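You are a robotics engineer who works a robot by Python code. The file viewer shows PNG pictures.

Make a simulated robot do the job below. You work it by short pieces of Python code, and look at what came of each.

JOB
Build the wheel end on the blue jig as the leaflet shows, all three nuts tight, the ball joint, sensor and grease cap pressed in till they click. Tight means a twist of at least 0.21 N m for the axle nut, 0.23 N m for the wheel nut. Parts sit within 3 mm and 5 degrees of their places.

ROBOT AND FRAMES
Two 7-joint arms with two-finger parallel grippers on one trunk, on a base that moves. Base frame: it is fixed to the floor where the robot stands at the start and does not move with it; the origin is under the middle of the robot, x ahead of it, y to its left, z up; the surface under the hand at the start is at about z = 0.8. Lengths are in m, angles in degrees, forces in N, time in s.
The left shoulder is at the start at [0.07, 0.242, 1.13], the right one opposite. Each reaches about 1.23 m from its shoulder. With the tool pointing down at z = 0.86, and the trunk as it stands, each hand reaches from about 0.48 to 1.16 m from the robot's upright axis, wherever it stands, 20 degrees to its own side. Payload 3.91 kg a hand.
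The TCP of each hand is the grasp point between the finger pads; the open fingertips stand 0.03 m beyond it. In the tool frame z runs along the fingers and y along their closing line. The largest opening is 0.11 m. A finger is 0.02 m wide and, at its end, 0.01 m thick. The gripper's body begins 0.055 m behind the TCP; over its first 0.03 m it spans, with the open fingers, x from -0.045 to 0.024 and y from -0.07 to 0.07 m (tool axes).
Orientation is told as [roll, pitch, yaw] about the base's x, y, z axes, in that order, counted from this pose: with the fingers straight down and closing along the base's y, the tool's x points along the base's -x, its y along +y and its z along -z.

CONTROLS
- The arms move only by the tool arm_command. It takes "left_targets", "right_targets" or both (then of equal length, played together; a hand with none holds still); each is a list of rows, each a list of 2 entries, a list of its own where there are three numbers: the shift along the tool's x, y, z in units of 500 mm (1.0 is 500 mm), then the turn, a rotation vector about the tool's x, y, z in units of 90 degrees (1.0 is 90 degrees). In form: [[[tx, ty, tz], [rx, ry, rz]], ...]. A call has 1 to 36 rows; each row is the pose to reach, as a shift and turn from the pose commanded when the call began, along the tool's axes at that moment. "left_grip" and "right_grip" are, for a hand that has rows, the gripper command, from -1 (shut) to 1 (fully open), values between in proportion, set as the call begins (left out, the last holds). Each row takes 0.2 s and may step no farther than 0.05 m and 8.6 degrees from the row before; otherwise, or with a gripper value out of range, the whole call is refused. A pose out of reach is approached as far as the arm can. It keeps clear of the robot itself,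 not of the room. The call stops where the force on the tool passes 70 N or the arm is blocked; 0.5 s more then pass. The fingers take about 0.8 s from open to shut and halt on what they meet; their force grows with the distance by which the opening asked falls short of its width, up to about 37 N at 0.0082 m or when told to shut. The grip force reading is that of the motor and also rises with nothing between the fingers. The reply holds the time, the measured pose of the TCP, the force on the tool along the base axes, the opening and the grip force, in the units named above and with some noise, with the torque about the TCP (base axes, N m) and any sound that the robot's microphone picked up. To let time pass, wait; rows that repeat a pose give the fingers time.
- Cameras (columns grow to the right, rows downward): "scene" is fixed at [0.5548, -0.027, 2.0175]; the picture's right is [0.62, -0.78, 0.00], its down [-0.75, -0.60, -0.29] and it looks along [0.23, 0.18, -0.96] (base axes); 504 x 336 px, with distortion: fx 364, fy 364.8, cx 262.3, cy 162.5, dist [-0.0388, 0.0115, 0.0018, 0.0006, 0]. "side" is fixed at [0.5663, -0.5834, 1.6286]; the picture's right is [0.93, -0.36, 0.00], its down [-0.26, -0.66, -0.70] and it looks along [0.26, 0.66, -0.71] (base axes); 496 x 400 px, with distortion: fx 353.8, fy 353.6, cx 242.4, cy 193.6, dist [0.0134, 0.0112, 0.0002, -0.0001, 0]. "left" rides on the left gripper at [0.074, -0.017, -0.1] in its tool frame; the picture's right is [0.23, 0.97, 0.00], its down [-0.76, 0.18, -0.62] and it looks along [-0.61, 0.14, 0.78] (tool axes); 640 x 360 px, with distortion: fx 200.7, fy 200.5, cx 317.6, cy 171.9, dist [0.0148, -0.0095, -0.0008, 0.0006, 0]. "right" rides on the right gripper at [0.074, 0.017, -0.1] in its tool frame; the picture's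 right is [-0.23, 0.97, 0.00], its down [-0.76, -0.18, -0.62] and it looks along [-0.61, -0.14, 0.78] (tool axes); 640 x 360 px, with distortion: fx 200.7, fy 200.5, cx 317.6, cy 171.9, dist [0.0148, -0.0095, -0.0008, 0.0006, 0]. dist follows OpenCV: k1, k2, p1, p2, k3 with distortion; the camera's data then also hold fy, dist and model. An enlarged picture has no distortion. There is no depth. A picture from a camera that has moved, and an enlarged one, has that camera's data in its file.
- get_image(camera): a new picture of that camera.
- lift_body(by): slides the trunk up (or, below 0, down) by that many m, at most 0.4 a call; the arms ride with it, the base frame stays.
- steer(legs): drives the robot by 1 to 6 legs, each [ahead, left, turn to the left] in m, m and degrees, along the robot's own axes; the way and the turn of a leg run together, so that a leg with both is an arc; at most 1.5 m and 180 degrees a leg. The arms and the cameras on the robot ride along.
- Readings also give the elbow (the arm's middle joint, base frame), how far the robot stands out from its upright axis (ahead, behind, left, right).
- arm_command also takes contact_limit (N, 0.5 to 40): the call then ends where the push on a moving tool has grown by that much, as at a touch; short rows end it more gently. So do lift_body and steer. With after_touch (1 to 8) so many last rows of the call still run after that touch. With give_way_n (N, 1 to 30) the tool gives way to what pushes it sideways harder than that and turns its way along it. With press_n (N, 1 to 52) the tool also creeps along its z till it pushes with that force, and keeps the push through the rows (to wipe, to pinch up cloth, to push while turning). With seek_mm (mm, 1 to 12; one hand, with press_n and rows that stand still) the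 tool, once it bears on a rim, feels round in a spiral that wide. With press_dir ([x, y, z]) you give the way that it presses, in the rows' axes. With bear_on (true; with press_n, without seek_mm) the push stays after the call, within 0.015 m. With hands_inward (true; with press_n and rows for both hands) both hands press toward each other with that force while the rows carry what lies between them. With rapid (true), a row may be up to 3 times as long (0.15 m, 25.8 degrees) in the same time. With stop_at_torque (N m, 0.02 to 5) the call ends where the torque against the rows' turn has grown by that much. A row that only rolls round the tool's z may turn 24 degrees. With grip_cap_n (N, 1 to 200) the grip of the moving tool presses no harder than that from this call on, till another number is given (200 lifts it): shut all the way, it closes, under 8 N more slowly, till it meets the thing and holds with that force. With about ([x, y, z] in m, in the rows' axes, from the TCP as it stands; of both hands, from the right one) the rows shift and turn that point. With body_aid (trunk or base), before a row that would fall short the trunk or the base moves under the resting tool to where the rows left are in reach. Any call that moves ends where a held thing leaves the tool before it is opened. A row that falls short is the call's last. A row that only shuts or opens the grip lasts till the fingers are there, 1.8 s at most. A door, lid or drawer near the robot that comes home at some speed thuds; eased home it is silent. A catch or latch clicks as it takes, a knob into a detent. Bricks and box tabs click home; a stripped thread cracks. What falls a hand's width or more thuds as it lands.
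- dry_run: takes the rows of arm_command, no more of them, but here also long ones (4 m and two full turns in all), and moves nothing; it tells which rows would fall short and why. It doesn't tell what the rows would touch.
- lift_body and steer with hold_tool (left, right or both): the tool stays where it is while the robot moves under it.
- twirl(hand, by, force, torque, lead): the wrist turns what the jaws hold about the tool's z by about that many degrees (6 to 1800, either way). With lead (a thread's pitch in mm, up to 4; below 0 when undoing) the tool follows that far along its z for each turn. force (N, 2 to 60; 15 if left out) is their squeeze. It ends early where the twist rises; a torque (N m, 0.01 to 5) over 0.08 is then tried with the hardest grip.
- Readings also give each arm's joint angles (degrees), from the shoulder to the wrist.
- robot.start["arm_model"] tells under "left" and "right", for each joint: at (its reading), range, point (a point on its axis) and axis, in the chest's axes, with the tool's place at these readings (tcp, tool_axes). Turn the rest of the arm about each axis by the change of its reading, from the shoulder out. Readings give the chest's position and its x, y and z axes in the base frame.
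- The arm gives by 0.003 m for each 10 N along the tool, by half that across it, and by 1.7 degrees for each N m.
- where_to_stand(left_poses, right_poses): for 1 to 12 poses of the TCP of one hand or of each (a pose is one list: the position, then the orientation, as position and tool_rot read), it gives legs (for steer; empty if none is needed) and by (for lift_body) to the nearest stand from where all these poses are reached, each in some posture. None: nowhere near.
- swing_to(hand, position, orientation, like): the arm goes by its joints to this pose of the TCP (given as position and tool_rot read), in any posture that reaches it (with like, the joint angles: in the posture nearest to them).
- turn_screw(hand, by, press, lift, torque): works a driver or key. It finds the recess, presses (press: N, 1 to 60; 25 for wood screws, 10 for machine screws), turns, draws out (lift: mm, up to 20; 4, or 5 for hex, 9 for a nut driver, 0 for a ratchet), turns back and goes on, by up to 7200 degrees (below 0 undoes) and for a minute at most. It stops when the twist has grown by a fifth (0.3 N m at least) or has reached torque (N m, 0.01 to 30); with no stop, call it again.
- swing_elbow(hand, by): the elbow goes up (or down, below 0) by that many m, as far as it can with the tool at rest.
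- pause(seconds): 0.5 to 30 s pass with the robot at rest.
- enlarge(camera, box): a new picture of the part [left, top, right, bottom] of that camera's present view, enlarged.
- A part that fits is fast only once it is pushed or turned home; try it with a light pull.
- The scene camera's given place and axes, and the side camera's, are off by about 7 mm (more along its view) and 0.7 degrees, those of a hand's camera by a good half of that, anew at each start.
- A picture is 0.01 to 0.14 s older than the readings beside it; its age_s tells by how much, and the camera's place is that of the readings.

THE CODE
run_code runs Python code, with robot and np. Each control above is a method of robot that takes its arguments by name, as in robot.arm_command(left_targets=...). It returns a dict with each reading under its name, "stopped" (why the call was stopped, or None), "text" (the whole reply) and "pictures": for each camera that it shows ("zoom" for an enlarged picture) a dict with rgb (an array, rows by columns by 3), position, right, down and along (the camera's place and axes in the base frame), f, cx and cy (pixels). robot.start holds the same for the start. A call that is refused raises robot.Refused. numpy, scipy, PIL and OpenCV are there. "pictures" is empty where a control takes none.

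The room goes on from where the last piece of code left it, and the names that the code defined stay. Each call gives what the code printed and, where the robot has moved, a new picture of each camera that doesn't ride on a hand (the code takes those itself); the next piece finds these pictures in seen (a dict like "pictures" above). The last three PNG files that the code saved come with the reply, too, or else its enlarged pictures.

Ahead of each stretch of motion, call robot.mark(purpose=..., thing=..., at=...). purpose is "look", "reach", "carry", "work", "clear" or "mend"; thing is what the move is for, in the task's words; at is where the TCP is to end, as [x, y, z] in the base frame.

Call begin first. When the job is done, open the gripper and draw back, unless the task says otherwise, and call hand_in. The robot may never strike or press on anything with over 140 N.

Request:
begin()

```text
The code runs in /workdir/runs/start0.
clock: 0.0
left_position: [0.6194, 0.5549, 1.0504]
left_tool_rot: [0.0, 0.2, 0.1]
left_ft_force: [-0.1, 0.2, 0.5]
left_ft_torque: [0.0, 0.0, 0.01]
left_finger_gap: 0.1101
left_finger_force: 0.0
left_joint angles: [48.3, 76.9, -28.9, 113.5, 89.6, -111.6, 31.7]
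left_elbow: [0.1955, 0.763, 1.0624]
right_position: [0.631, -0.1154, 1.0688]
right_tool_rot: [-0.2, 0.1, 0.0]
right_ft_force: [1.0, 0.6, 0.1]
right_ft_torque: [-0.01, 0.01, -0.01]
right_finger_gap: 0.1097
right_finger_force: 0.1
right_joint angles: [89.1, 42.7, -72.7, 120.6, -82.3, 104.5, -101.2]
right_elbow: [0.4907, -0.5868, 1.1323]
trunk travel left (down, up): [-0.575, 0.365]
robot x, y, heading: [-0.0006, 0.0038, -0.1]
stands out: [0.684, 0.27, 0.858, 0.669]
chest position: [0.0093, 0.0025, 1.1302]
chest axes: [[1.0, 0.0, -0.008], [0.0, 1.0, -0.0024], [0.008, 0.0024, 1.0]]
at 0 s; pictures: scene, side
```

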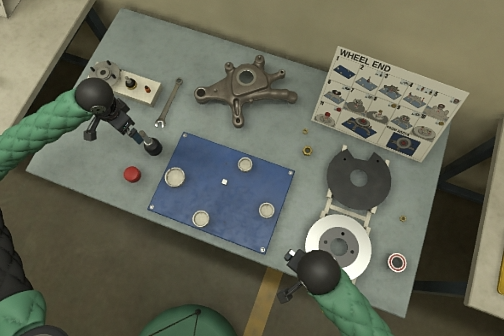

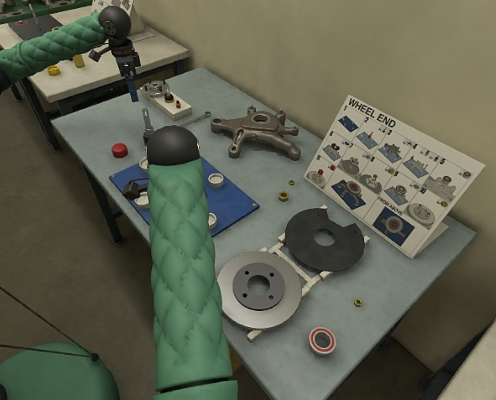

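```python
from PIL import Image
import cv2
def save(p,name):
    Image.fromarray(np.asarray(p['rgb']).astype(np.uint8)).save(name)
def zoom(cam,box,name=None):
    r=robot.enlarge(camera=cam,box=box)
    p=r['pictures']['zoom']
    if name: save(p,name)
    return p
p=zoom('scene',[305,40,475,170],'leaf1.png');print(p['rgb'].shape, {k:v for k,v in p.items() if k!='rgb'})
p=zoom('side',[295,85,495,265],'leaf2.png');print(p['rgb'].shape)
print(robot.start.keys())
print(robot.start['arm_model'])
```

```text
(332, 504, 3) {'position': array([ 0.5548, -0.027 ,  2.0175]), 'right': array([ 0.6247, -0.7808,  0.    ]), 'down': array([-0.7473, -0.5979, -0.2901]), 'along': array([ 0.2265,  0.1812, -0.957 ]), 'f': 914.5, 'cx': -73.3, 'cy': 312.9, 'age_s': 0.023}
(394, 496, 3)
dict_keys(['stopped', 'text', 'clock', 'left_position', 'left_tool_rot', 'left_ft_force', 'left_ft_torque', 'left_finger_gap', 'left_finger_force', 'left_joint angles', 'left_elbow', 'right_position', 'right_tool_rot', 'right_ft_force', 'right_ft_torque', 'right_finger_gap', 'right_finger_force', 'right_joint angles', 'right_elbow', 'trunk travel left (down, up)', 'robot x, y, heading', 'stands out', 'chest position', 'chest axes', 'pictures', 'arm_model'])
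{'left': {'at': [48.34, 76.93, -28.91, 113.54, 89.61, -111.61, 31.71], 'range': [[-66.0, 170.0], [-23.0, 147.0], [-147.0, 147.0], [2.0, 144.0], [-164.0, 164.0], [-115.0, 115.0], [-172.0, 172.0]], 'point': [[0.061, 0.1532, 0.0016], [0.061, 0.2398, 0.0018], [0.0886, 0.3979, -0.022], [0.1875, 0.7627, -0.0646], [0.3326, 0.716, -0.0041], [0.5992, 0.5496, 0.1242], [0.6, 0.5498, 0.0692]], 'axis': [[0.0, -1.0, -0.0024], [0.6587, -0.0018, 0.7524], [-0.1701, -0.9745, 0.1466], [0.3231, -0.1957, -0.9259], [-0.7856, 0.4901, -0.3777], [-0.5255, -0.8507, -0.011], [-0.0145, -0.004, 0.9999]], 'slides': [False, False, False, False, False, False, False], 'tcp': [0.602, 0.5503, -0.0658], 'tool_axes': [[-0.9999, 0.0001, -0.0145], [0.0, 1.0, 0.004], [0.0145, 0.004, -0.9999]]}, 'right': {'at': [89.11, 42.67, -72.73, 120.58, -82.31, 104.5, -101.21], 'range': [[-66.0, 170.0], [-23.0, 147.0], [-147.0, 147.0], [2.0, 144.0], [-164.0, 164.0], [-115.0, 115.0], [-172.0, 172.0]], 'point': [[0.061, -0.1586, 0.0009], [0.061, -0.2452, 0.0006], [0.1803, -0.3551, -0.0005], [0.4827, -0.5857, 0.0077], [0.548, -0.4426, 0.054], [0.6108, -0.1205, 0.141], [0.6117, -0.1203, 0.086]], 'axis': [[0.0, -1.0, -0.0024], [-0.0075, 0.0024, -1.0], [0.7353, -0.6778, -0.0072], [-0.194, -0.2206, 0.9559], [0.1851, 0.9487, 0.2565], [-0.9807, 0.1951, -0.0141], [0.015, 0.0035, -0.9999]], 'slides': [False, False, False, False, False, False, False], 'tcp': [0.6137, -0.1198, -0.0489], 'tool_axes': [[-0.9999, 0.0007, -0.015], [0.0006, 1.0, 0.0036], [0.015, 0.0035, -0.9999]]}}
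at 0 s; pictures: leaf1.png, leaf2.png
```

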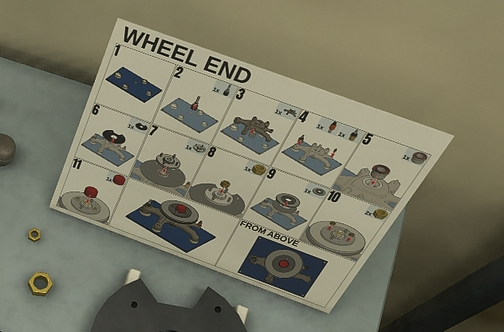

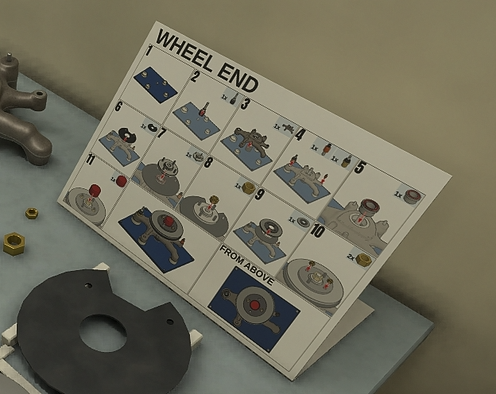

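```python
def mosaic(ims,cols,name,scale=1):
    h=max(i.shape[0] for i in ims);w=max(i.shape[1] for i in ims)
    rows=(len(ims)+cols-1)//cols
    M=np.zeros((rows*h,cols*w,3),np.uint8)
    for k,i in enumerate(ims):
        M[(k//cols)*h:(k//cols)*h+i.shape[0],(k%cols)*w:(k%cols)*w+i.shape[1]]=i
    if scale!=1: M=cv2.resize(M,None,fx=scale,fy=scale,interpolation=cv2.INTER_CUBIC)
    Image.fromarray(M).save(name)
a=[zoom('side',b)['rgb'] for b in ([330,105,400,165],[370,125,440,185],[410,150,480,210],[305,140,375,200])]
mosaic(a,2,'l1.png',1.5)
a=[zoom('side',b)['rgb'] for b in ([345,160,415,220],[385,180,455,240],[335,175,405,235],[370,200,440,260])]
mosaic(a,2,'l2.png',1.5)
```

```text
at 0 s; pictures: l1.png, l2.png
```

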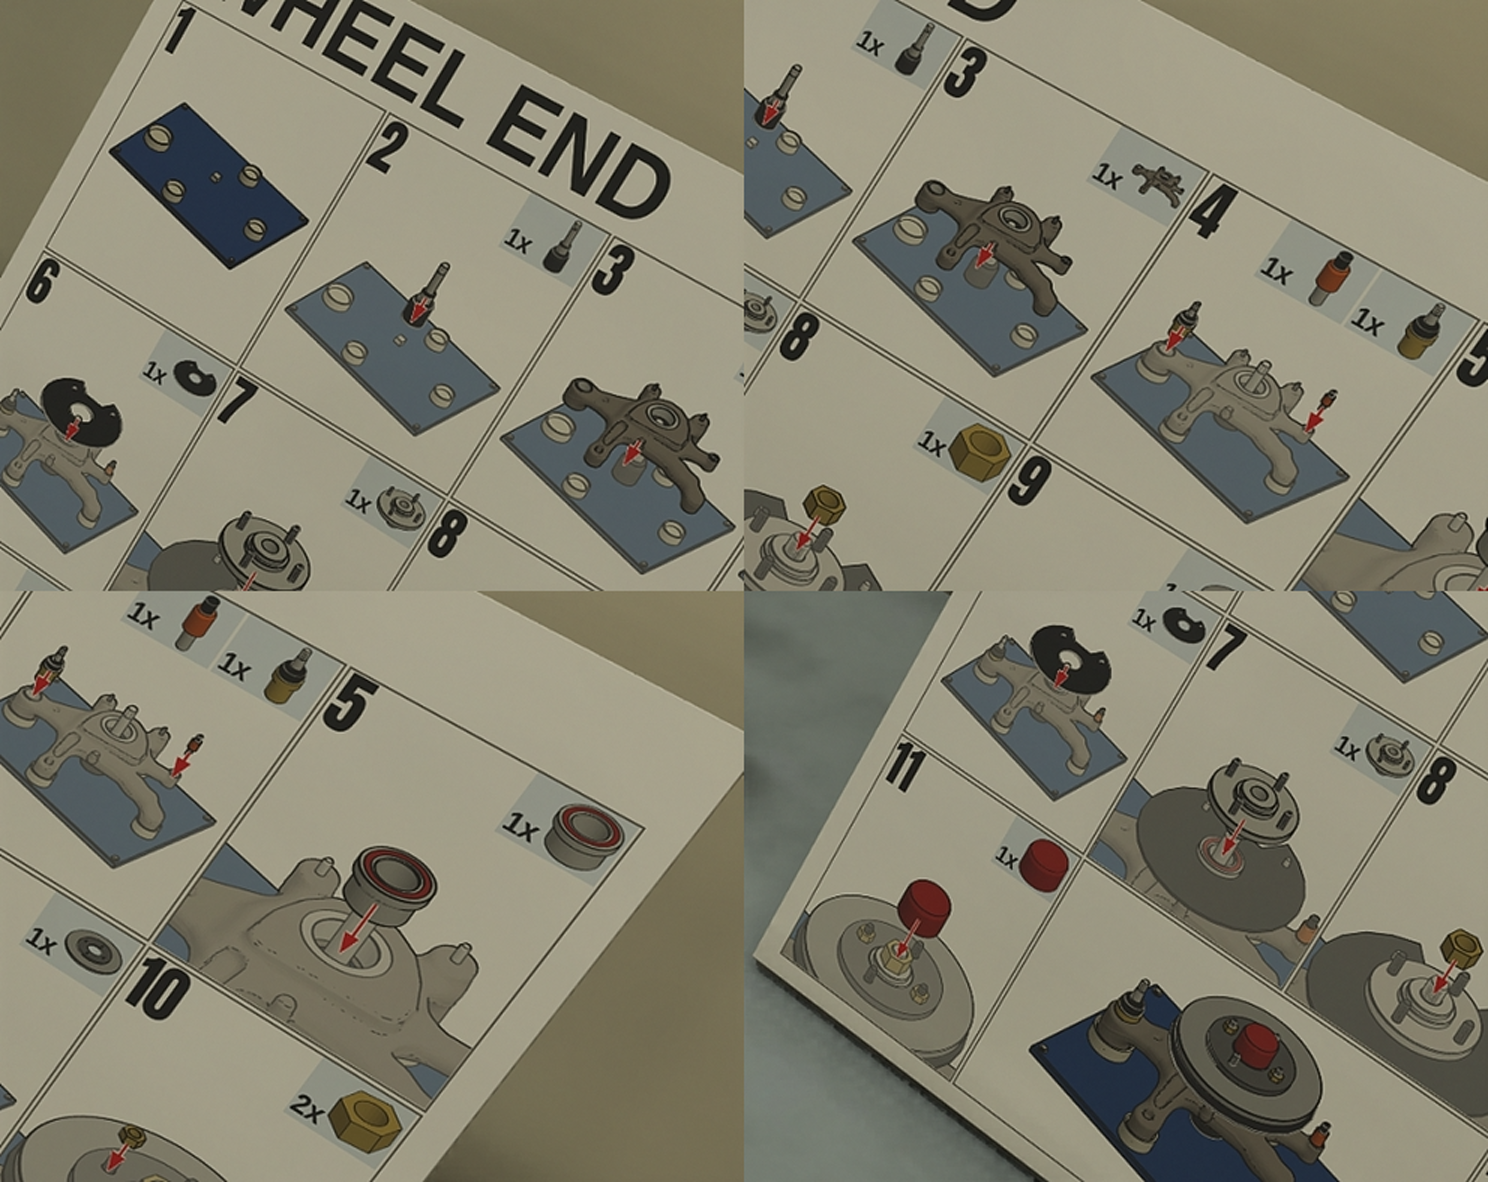

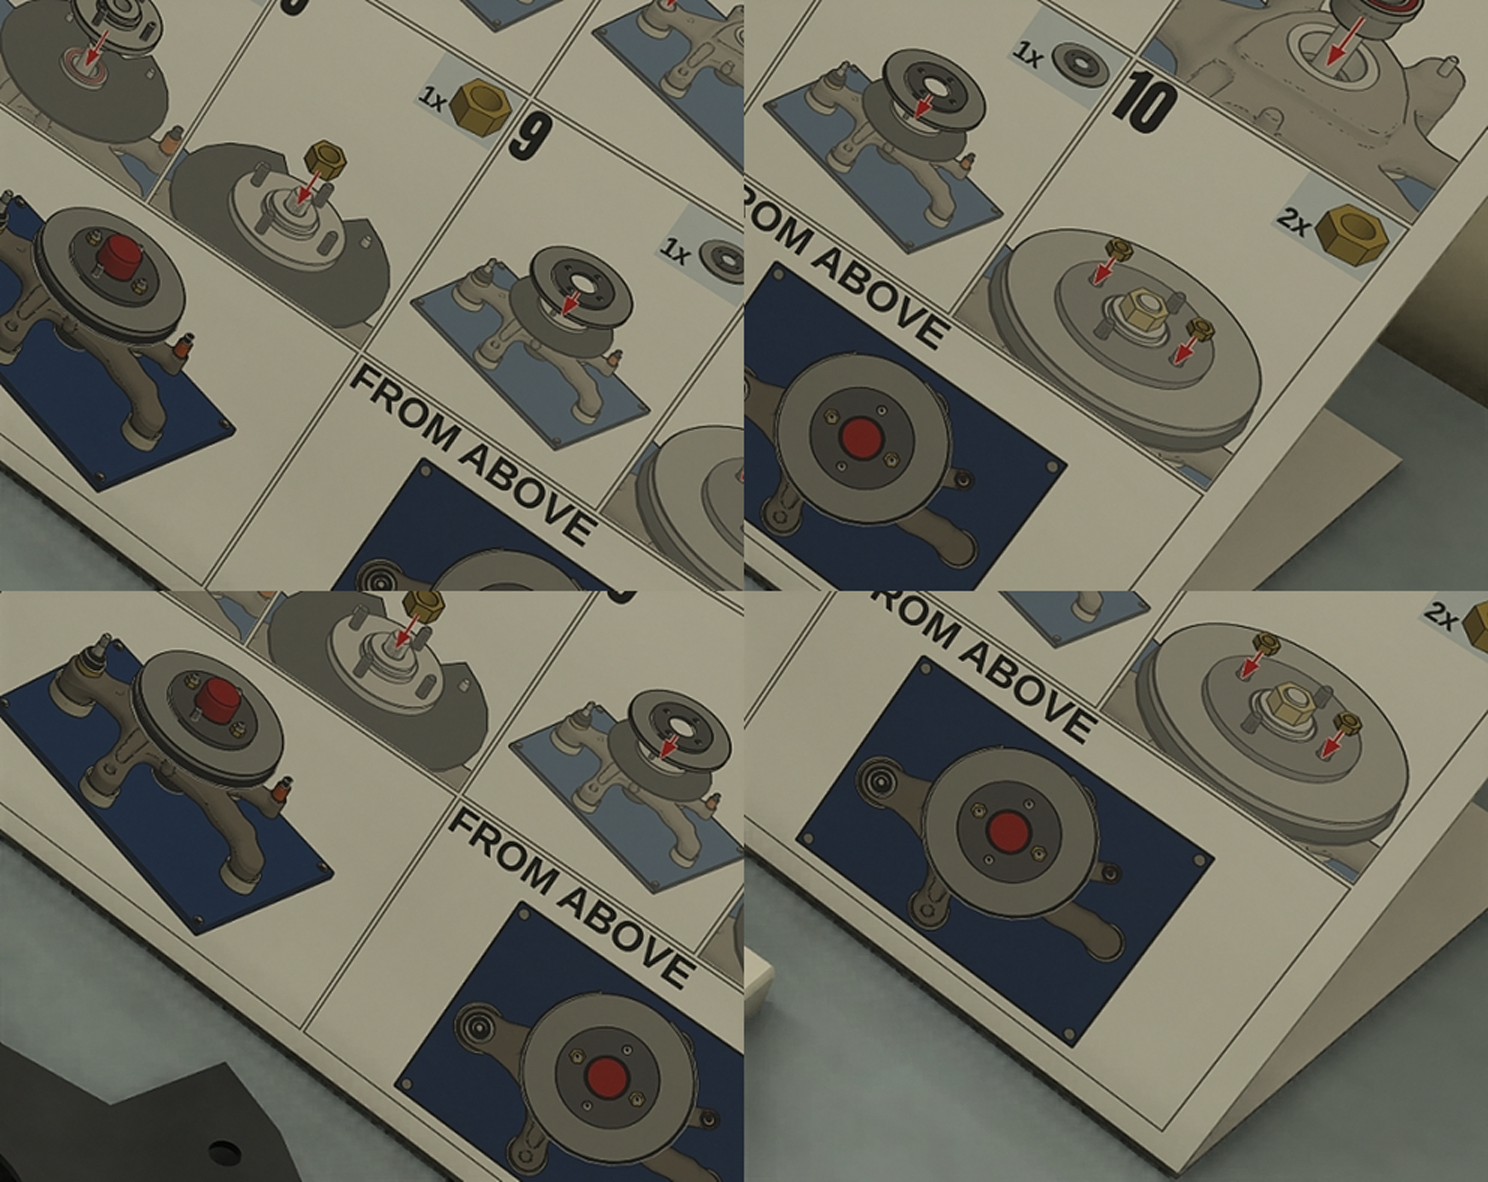

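```python
a=[zoom('scene',b)['rgb'] for b in ([80,50,170,110],[110,110,200,190],[185,50,305,130],[140,125,305,260])]
mosaic(a,2,'s1.png',1.5)
a=[zoom('scene',b)['rgb'] for b in ([300,135,420,215],[290,200,410,290],[280,115,340,165],[370,205,430,280])]
mosaic(a,2,'s2.png',1.5)
a=[zoom('side',b)['rgb'] for b in ([130,70,210,135],[100,100,180,165],[205,95,305,175],[105,140,265,240])]
mosaic(a,2,'s3.png',1.5)
```

```text
at 0 s; pictures: s1.png, s2.png, s3.png
```

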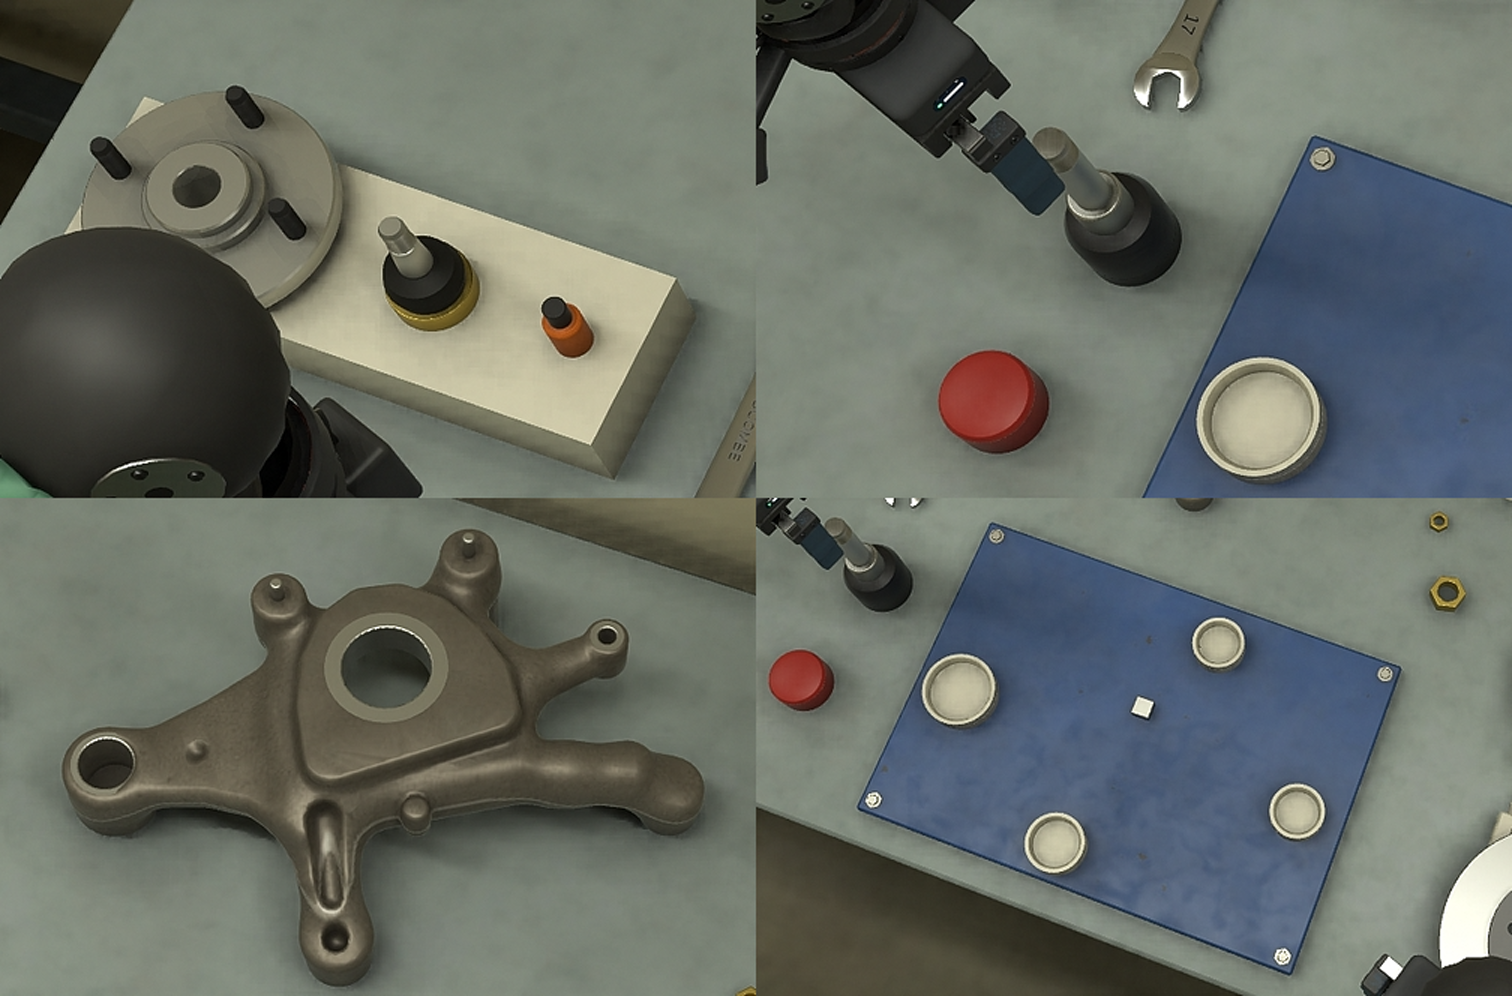

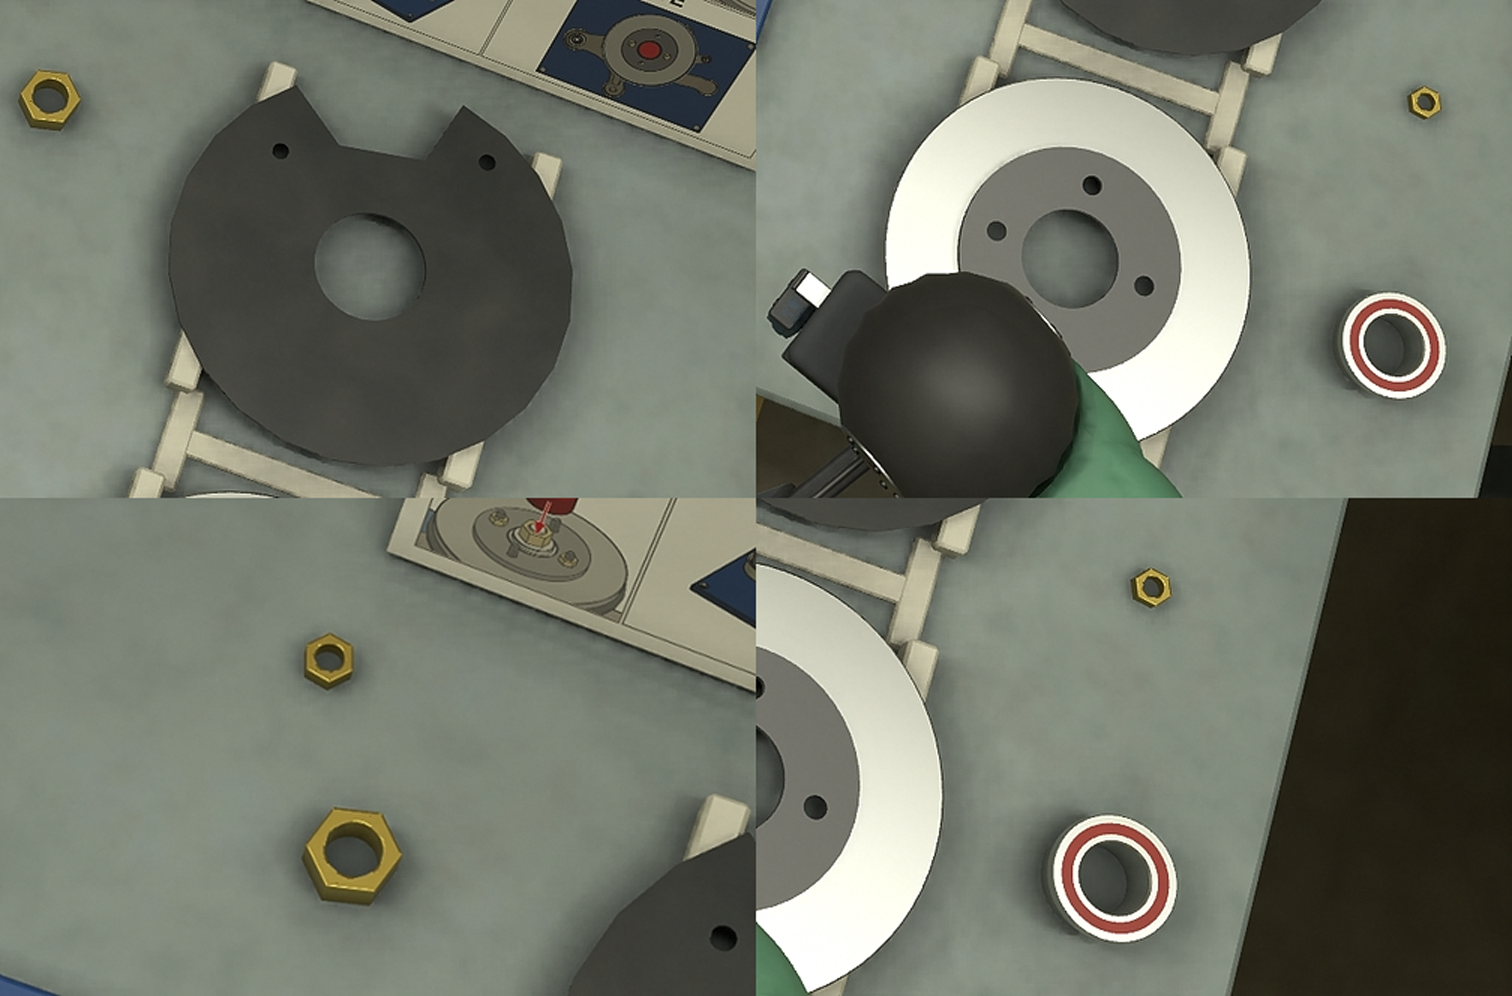

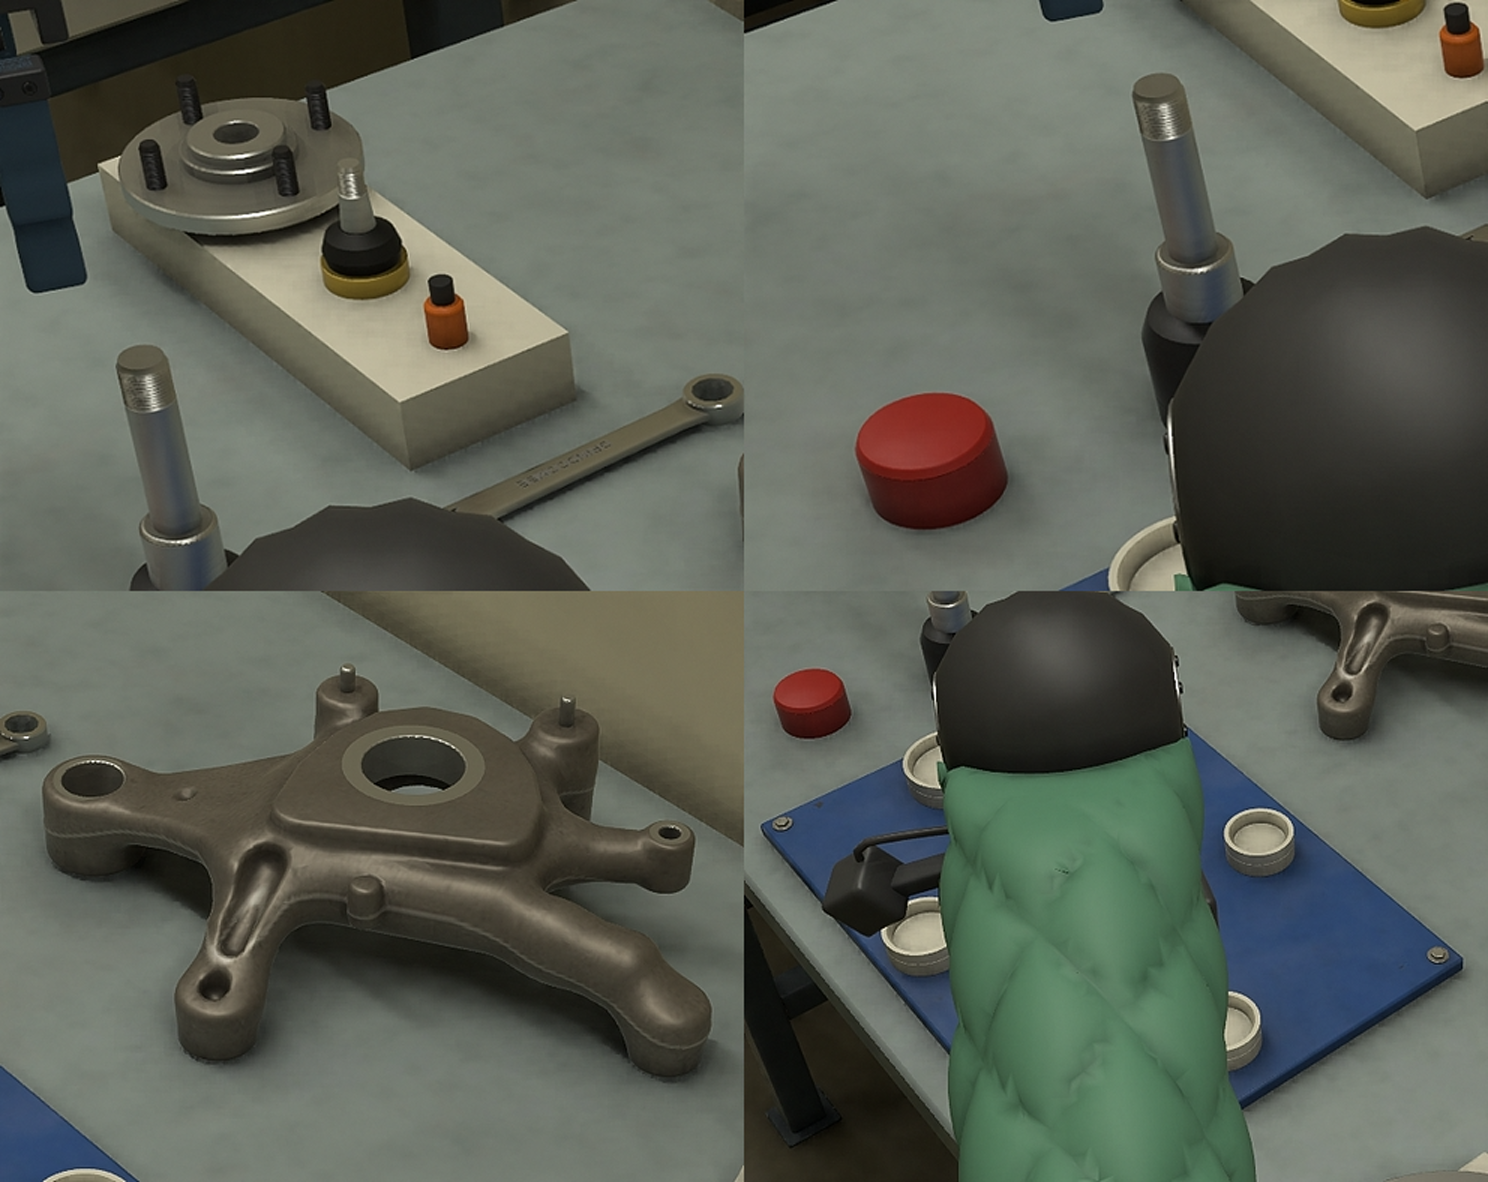

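```python
L0=robot.get_image(camera='left')['pictures']['left'];R0=robot.get_image(camera='right')['pictures']['right']
print({k:v for k,v in L0.items() if k!='rgb'});print({k:v for k,v in R0.items() if k!='rgb'})
mosaic([L0['rgb'],R0['rgb']],1,'h.png',2)
a=[zoom('side',b)['rgb'] for b in ([265,170,325,215],[275,195,385,285],[210,240,320,345],[295,285,375,365])]
mosaic(a,2,'s4.png',1.5)
print(robot.start['pictures'].keys()); print({k:v for k,v in robot.start['pictures']['scene'].items() if k!='rgb'})
```

```text
{'position': array([0.5461, 0.5388, 1.1512]), 'right': array([-0.2275,  0.9738, -0.0016]), 'down': array([0.7632, 0.1793, 0.6207]), 'along': array([ 0.6047,  0.14  , -0.784 ]), 'f': 200.7, 'cx': 317.6, 'cy': 171.9, 'fy': 200.5, 'dist': array([ 0.0148, -0.0095, -0.0008,  0.0006,  0.    ]), 'model': 'radial', 'age_s': 0.02}
{'position': array([ 0.5573, -0.0985,  1.1704]), 'right': array([ 0.227 ,  0.9739, -0.0014]), 'down': array([ 0.7628, -0.1769,  0.622 ]), 'along': array([ 0.6056, -0.1423, -0.783 ]), 'f': 200.7, 'cx': 317.6, 'cy': 171.9, 'fy': 200.5, 'dist': array([ 0.0148, -0.0095, -0.0008,  0.0006,  0.    ]), 'model': 'radial', 'age_s': 0.044}
dict_keys(['scene', 'right', 'left', 'side'])
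{'position': array([ 0.5548, -0.027 ,  2.0175]), 'right': array([ 0.6247, -0.7808,  0.    ]), 'down': array([-0.7473, -0.5979, -0.2901]), 'along': array([ 0.2265,  0.1812, -0.957 ]), 'f': 364.0, 'cx': 262.3, 'cy': 162.5, 'fy': 364.8, 'dist': array([-0.0388,  0.0115,  0.0018,  0.0006,  0.    ]), 'model': 'radial', 'age_s': 0.023}
at 0 s; pictures: h.png, s4.png
```

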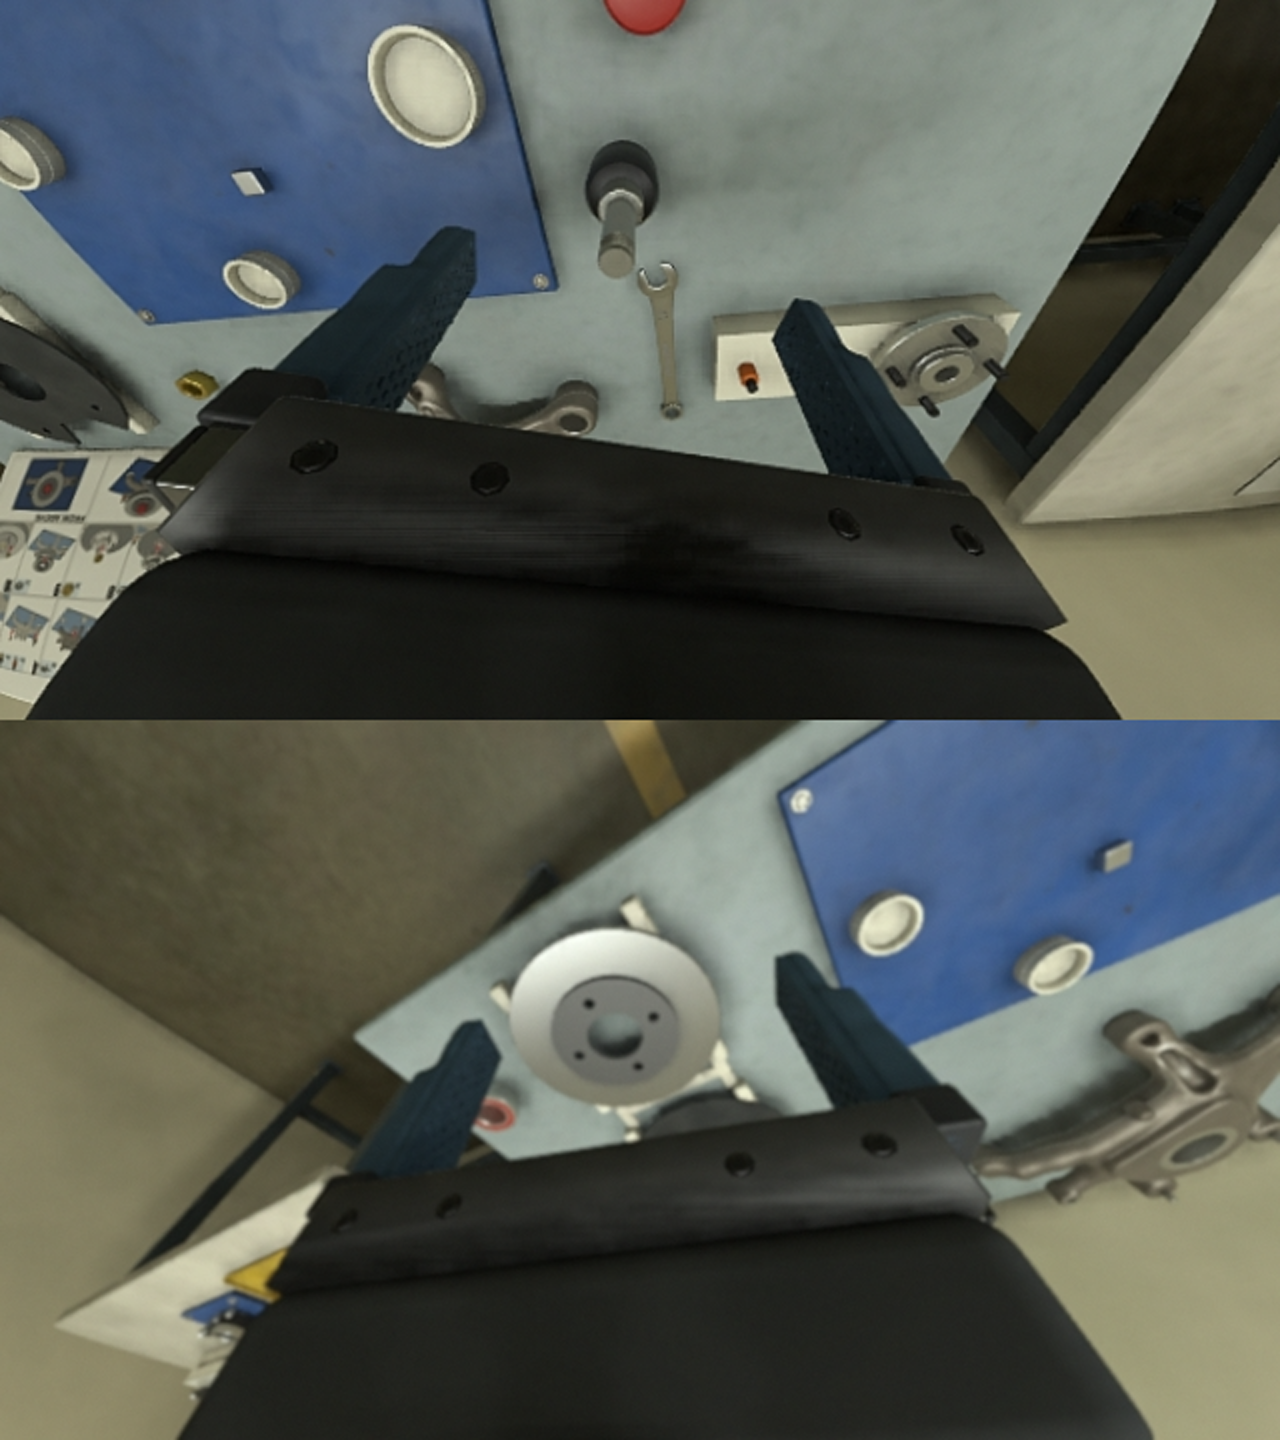

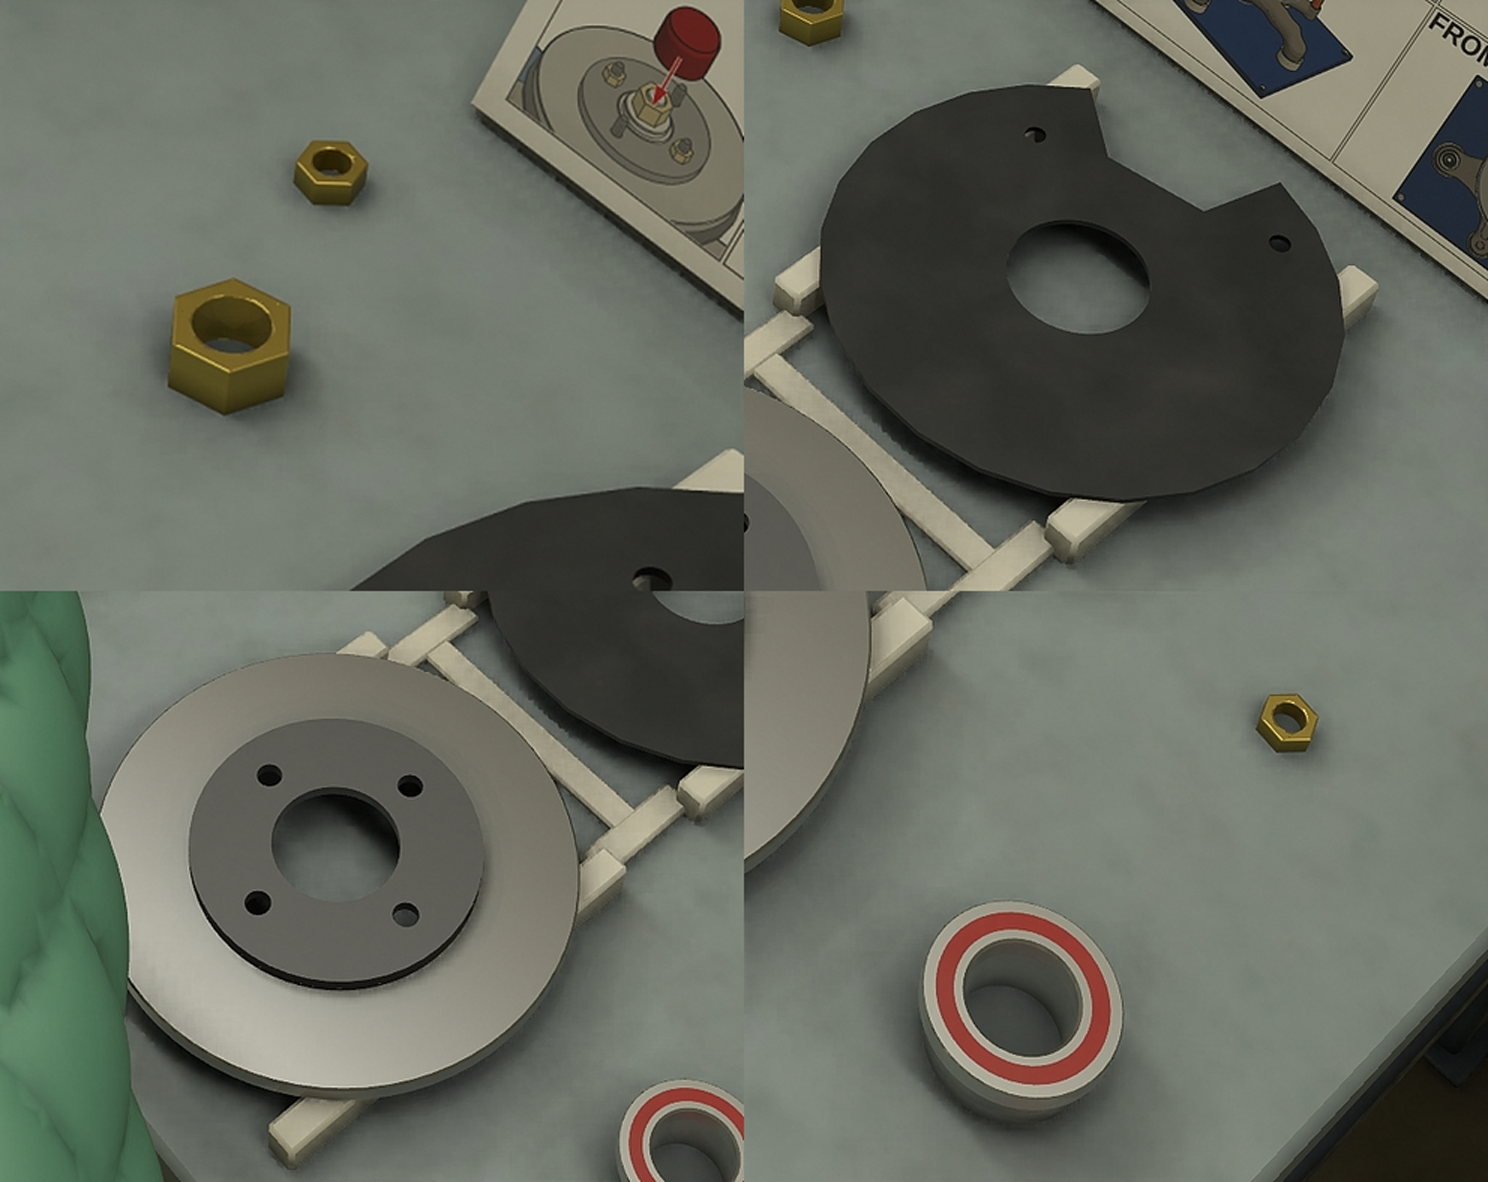

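```python
import pickle, time
from scipy.spatial.transform import Rotation as Rot
from scipy.optimize import least_squares
from scipy import ndimage as ndi
np.set_printoptions(precision=4,suppress=True,linewidth=160)
R_DOWN=np.diag([-1.,1.,-1.])
def rpy2R(rpy): return Rot.from_euler('xyz',rpy,degrees=True).as_matrix()@R_DOWN
def R2rpy(R): return Rot.from_matrix(R@R_DOWN.T).as_euler('xyz',degrees=True)
def ortho(M):
    u,s,vt=np.linalg.svd(M);return u@vt
CAL={c:np.zeros(6) for c in ('scene','side','left','right')}  # correction in camera axes: t (m), rotvec (rad)
def campose(p,cal=None):
    c=(cal or CAL)[p['cam']]
    R=p['R0'];C=p['C0']
    return R@Rot.from_rotvec(c[3:]).as_matrix(), C+R@c[:3]
def prep(p,cam,r=None):
    p=dict(p);p['cam']=cam
    p['R0']=ortho(np.array([p['right'],p['down'],p['along']]).T);p['C0']=np.array(p['position'],float)
    p['rgb']=np.asarray(p['rgb']).astype(np.uint8)
    if r is not None: p['rd']={k:v for k,v in r.items() if k not in('pictures','text','arm_model')}
    return p
def Kof(p): return np.array([[p['f'],0,p['cx']],[0,p.get('fy',p['f']),p['cy']],[0,0,1.]])
def proj(p,X,cal=None):
    R,C=campose(p,cal);X=np.asarray(X,float);one=X.ndim==1
    Y=(np.atleast_2d(X)-C)@R
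    if 'dist' in p:
        uv=cv2.projectPoints(Y.reshape(-1,1,3),np.zeros(3),np.zeros(3),Kof(p),np.array(p['dist']))[0].reshape(-1,2)
    else: uv=Y[:,:2]/Y[:,2:]*p['f']+[p['cx'],p['cy']]
    return uv[0] if one else uv
def ray(p,uv,cal=None):
    R,C=campose(p,cal);uv=np.asarray(uv,float);one=uv.ndim==1;uv=np.atleast_2d(uv)
    if 'dist' in p: n=cv2.undistortPoints(uv.reshape(-1,1,2),Kof(p),np.array(p['dist'])).reshape(-1,2)
    else: n=(uv-[p['cx'],p['cy']])/p['f']
    d=np.c_[n,np.ones(len(n))]@R.T;d/=np.linalg.norm(d,axis=1)[:,None]
    return C,(d[0] if one else d)
def onz(p,uv,z,cal=None):
    C,d=ray(p,uv,cal);t=(z-C[2])/d[...,2];return C+d*np.asarray(t)[...,None]
def tri(obs):
    A=np.zeros((3,3));b=np.zeros(3)
    for p,uv in obs:
        C,d=ray(p,uv);M=np.eye(3)-np.outer(d,d);A+=M;b+=M@C
    X=np.linalg.solve(A,b)
    return X,[round(1000*float(np.linalg.norm(np.cross(X-ray(p,uv)[0],ray(p,uv)[1]))),1) for p,uv in obs]
def img(cam):
    r=robot.get_image(camera=cam);return prep(r['pictures'][cam],cam,r)
def zoom(cam,box,name=None):
    r=robot.enlarge(camera=cam,box=[float(b) for b in box]);p=prep(r['pictures']['zoom'],cam,r)
    if name: save(p,name)
    return p
SZ={'scene':(504,336),'side':(496,400),'left':(640,360),'right':(640,360)}
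def zat(cam,X,k=6,full=None):
    f=full or img(cam);u,v=proj(f,X);W,H=SZ[cam];w=W/k/2;h=H/k/2
    u=np.clip(u,w,W-w);v=np.clip(v,h,H-h)
    return zoom(cam,[round(u-w),round(v-h),round(u+w),round(v+h)])
S0=img('scene');D0=img('side');L0=img('left');R0=img('right')
pts={'cupA':[(S0,(175,177)),(L0,(211,43))],'cupB':[(S0,(245,164)),(D0,(216,179)),(L0,(128,140)),(R0,(527,122))],
'peg':[(S0,(224,182)),(L0,(124,91)),(R0,(558,67))],'cap':[(S0,(131,173)),(D0,(119.5,148))],'bearing':[(S0,(398,263)),(D0,(322,340))],
'nutbig':[(S0,(307.5,151)),(D0,(283.5,195))],'nut1':[(S0,(305.5,131.5)),(D0,(291.5,181.5))],'nut2':[(S0,(403,218.5)),(D0,(358.5,302))],
'disc':[(S0,(339,246.5)),(D0,(258,286))],'shield':[(S0,(359,177.5)),(D0,(324,237))],'kn':[(S0,(246.5,76.5)),(D0,(260,118))],
'stubtop':[(S0,(142,133.5)),(D0,(145,109.5)),(L0,(308,131))],'hub':[(S0,(103.5,72)),(D0,(155,86.5)),(L0,(473,187))]}
for k,o in pts.items(): print(k,*tri(o))
z=zat('scene',[0.7,0.25,0.8]);print(z['rgb'].shape,z['f'],z['cx'],z['cy'])
z=zat('left',[0.7,0.25,0.8]);print(z['rgb'].shape,z['f'],z['cx'],z['cy'],z['along'],z['rd'].keys())
```

```text
cupA [0.6129 0.4006 0.818 ] [0.4, 0.4]
cupB [0.7977 0.2427 0.8283] [2.9, 6.3, 4.4, 6.5]
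peg [0.7089 0.2583 0.8176] [5.1, 4.2, 1.8]
cap [0.5253 0.5177 0.8416] [3.3, 3.3]
bearing [ 0.8472 -0.3438  0.8349] [2.9, 2.9]
nutbig [0.9689 0.1017 0.8294] [3.2, 3.2]
nut1 [1.0227 0.1505 0.827 ] [2.6, 2.6]
nut2 [ 0.9862 -0.2867  0.8112] [4.8, 4.8]
disc [ 0.77   -0.1677  0.8333] [0.0, 0.0]
shield [ 1.0021 -0.0906  0.8299] [3.3, 3.3]
kn [1.024  0.4179 0.9094] [0.1, 0.1]
stubtop [0.6438 0.5432 0.9528] [11.8, 5.6, 8.2]
hub [0.7269 0.8569 0.8753] [11.6, 5.5, 12.9]
(332, 504, 3) 2156.4 467.5 26.8
(358, 640, 3) 1170.5 1455.7 727.7 [ 0.6047  0.14   -0.784 ] dict_keys(['stopped', '5.83 times; it has an f, cx and cy of its own'])
at 0 s; pictures: 035_zoom.png, 037_zoom.png
```

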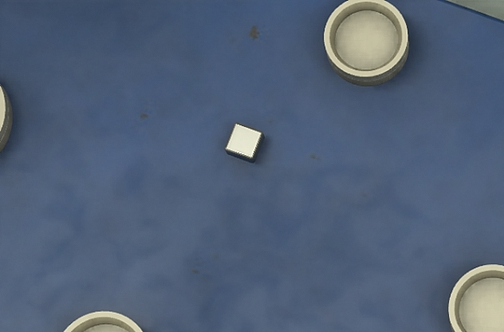

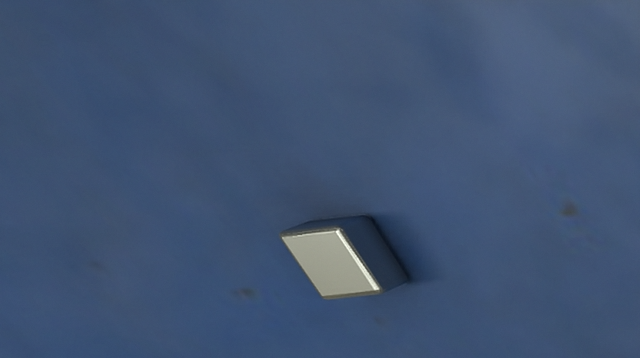

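```python
def pano(cam,box,k=6,n=1):
    """stitched undistorted pinhole image of the box of cam's view"""
    f=img(cam);W,H=SZ[cam];w=W/k;h=H/k
    l,t,r,b=box
    nx=max(1,int(np.ceil((r-l-w)/(w*0.85)))+1);ny=max(1,int(np.ceil((b-t-h)/(h*0.85)))+1)
    xs=np.linspace(l,r-w,nx) if nx>1 else [np.clip((l+r-w)/2,0,W-w)]
    ys=np.linspace(t,b-h,ny) if ny>1 else [np.clip((t+b-h)/2,0,H-h)]
    tiles=[zoom(cam,[x,y,x+w,y+h]) for y in ys for x in xs for _ in range(n)]
    F=float(np.round(f['f']*k))
    x0=min(-p['cx']/p['f'] for p in tiles);x1=max((p['rgb'].shape[1]-1-p['cx'])/p['f'] for p in tiles)
    y0=min(-p['cy']/p['f'] for p in tiles);y1=max((p['rgb'].shape[0]-1-p['cy'])/p['f'] for p in tiles)
    OW=int((x1-x0)*F);OH=int((y1-y0)*F);cx=-x0*F;cy=-y0*F
    acc=np.zeros((OH,OW,3),np.float32);wt=np.zeros((OH,OW),np.float32)
    for p in tiles:
        s=F/p['f'];M=np.array([[s,0,cx-s*p['cx']],[0,s,cy-s*p['cy']]])
        hh,ww=p['rgb'].shape[:2]
        m=np.minimum.outer(np.minimum(np.arange(hh),np.arange(hh)[::-1]),np.minimum(np.arange(ww),np.arange(ww)[::-1])).astype(np.float32)
        m=np.clip(m,0,20)+1e-3
        a=cv2.warpAffine(p['rgb'].astype(np.float32),M,(OW,OH),flags=cv2.INTER_CUBIC,borderMode=cv2.BORDER_REPLICATE)
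        mm=cv2.warpAffine(m,M,(OW,OH),flags=cv2.INTER_LINEAR)
        acc+=a*mm[...,None];wt+=mm
    out=np.clip(acc/np.maximum(wt,1e-6)[...,None],0,255).astype(np.uint8)
    P={'rgb':out,'f':F,'cx':cx,'cy':cy,'cam':cam,'R0':ortho(np.mean([p['R0'] for p in tiles],0)),'C0':np.mean([p['C0'] for p in tiles],0)}
    P['sd']=np.std([p['C0'] for p in tiles],0)
    return P
t=time.time()
PS0=pano('scene',[70,40,440,290]);print(PS0['rgb'].shape,time.time()-t)
PD0=pano('side',[100,70,400,370]);print(PD0['rgb'].shape)
PL0=pano('left',[0,0,540,230],k=4);print(PL0['rgb'].shape,PL0['sd'])
PR0=pano('right',[220,0,640,260],k=4);print(PR0['rgb'].shape,PR0['sd'],time.time()-t)
save(PS0,'PS0.png');save(PL0,'PL0.png');save(PR0,'PR0.png')
```

```text
(1517, 2258, 3) 50.38187909126282
(1794, 1803, 3)
(1000, 2288, 3) [0. 0. 0.]
(1127, 1800, 3) [0. 0. 0.] 122.4407467842102
at 0 s; pictures: PR0.png
```

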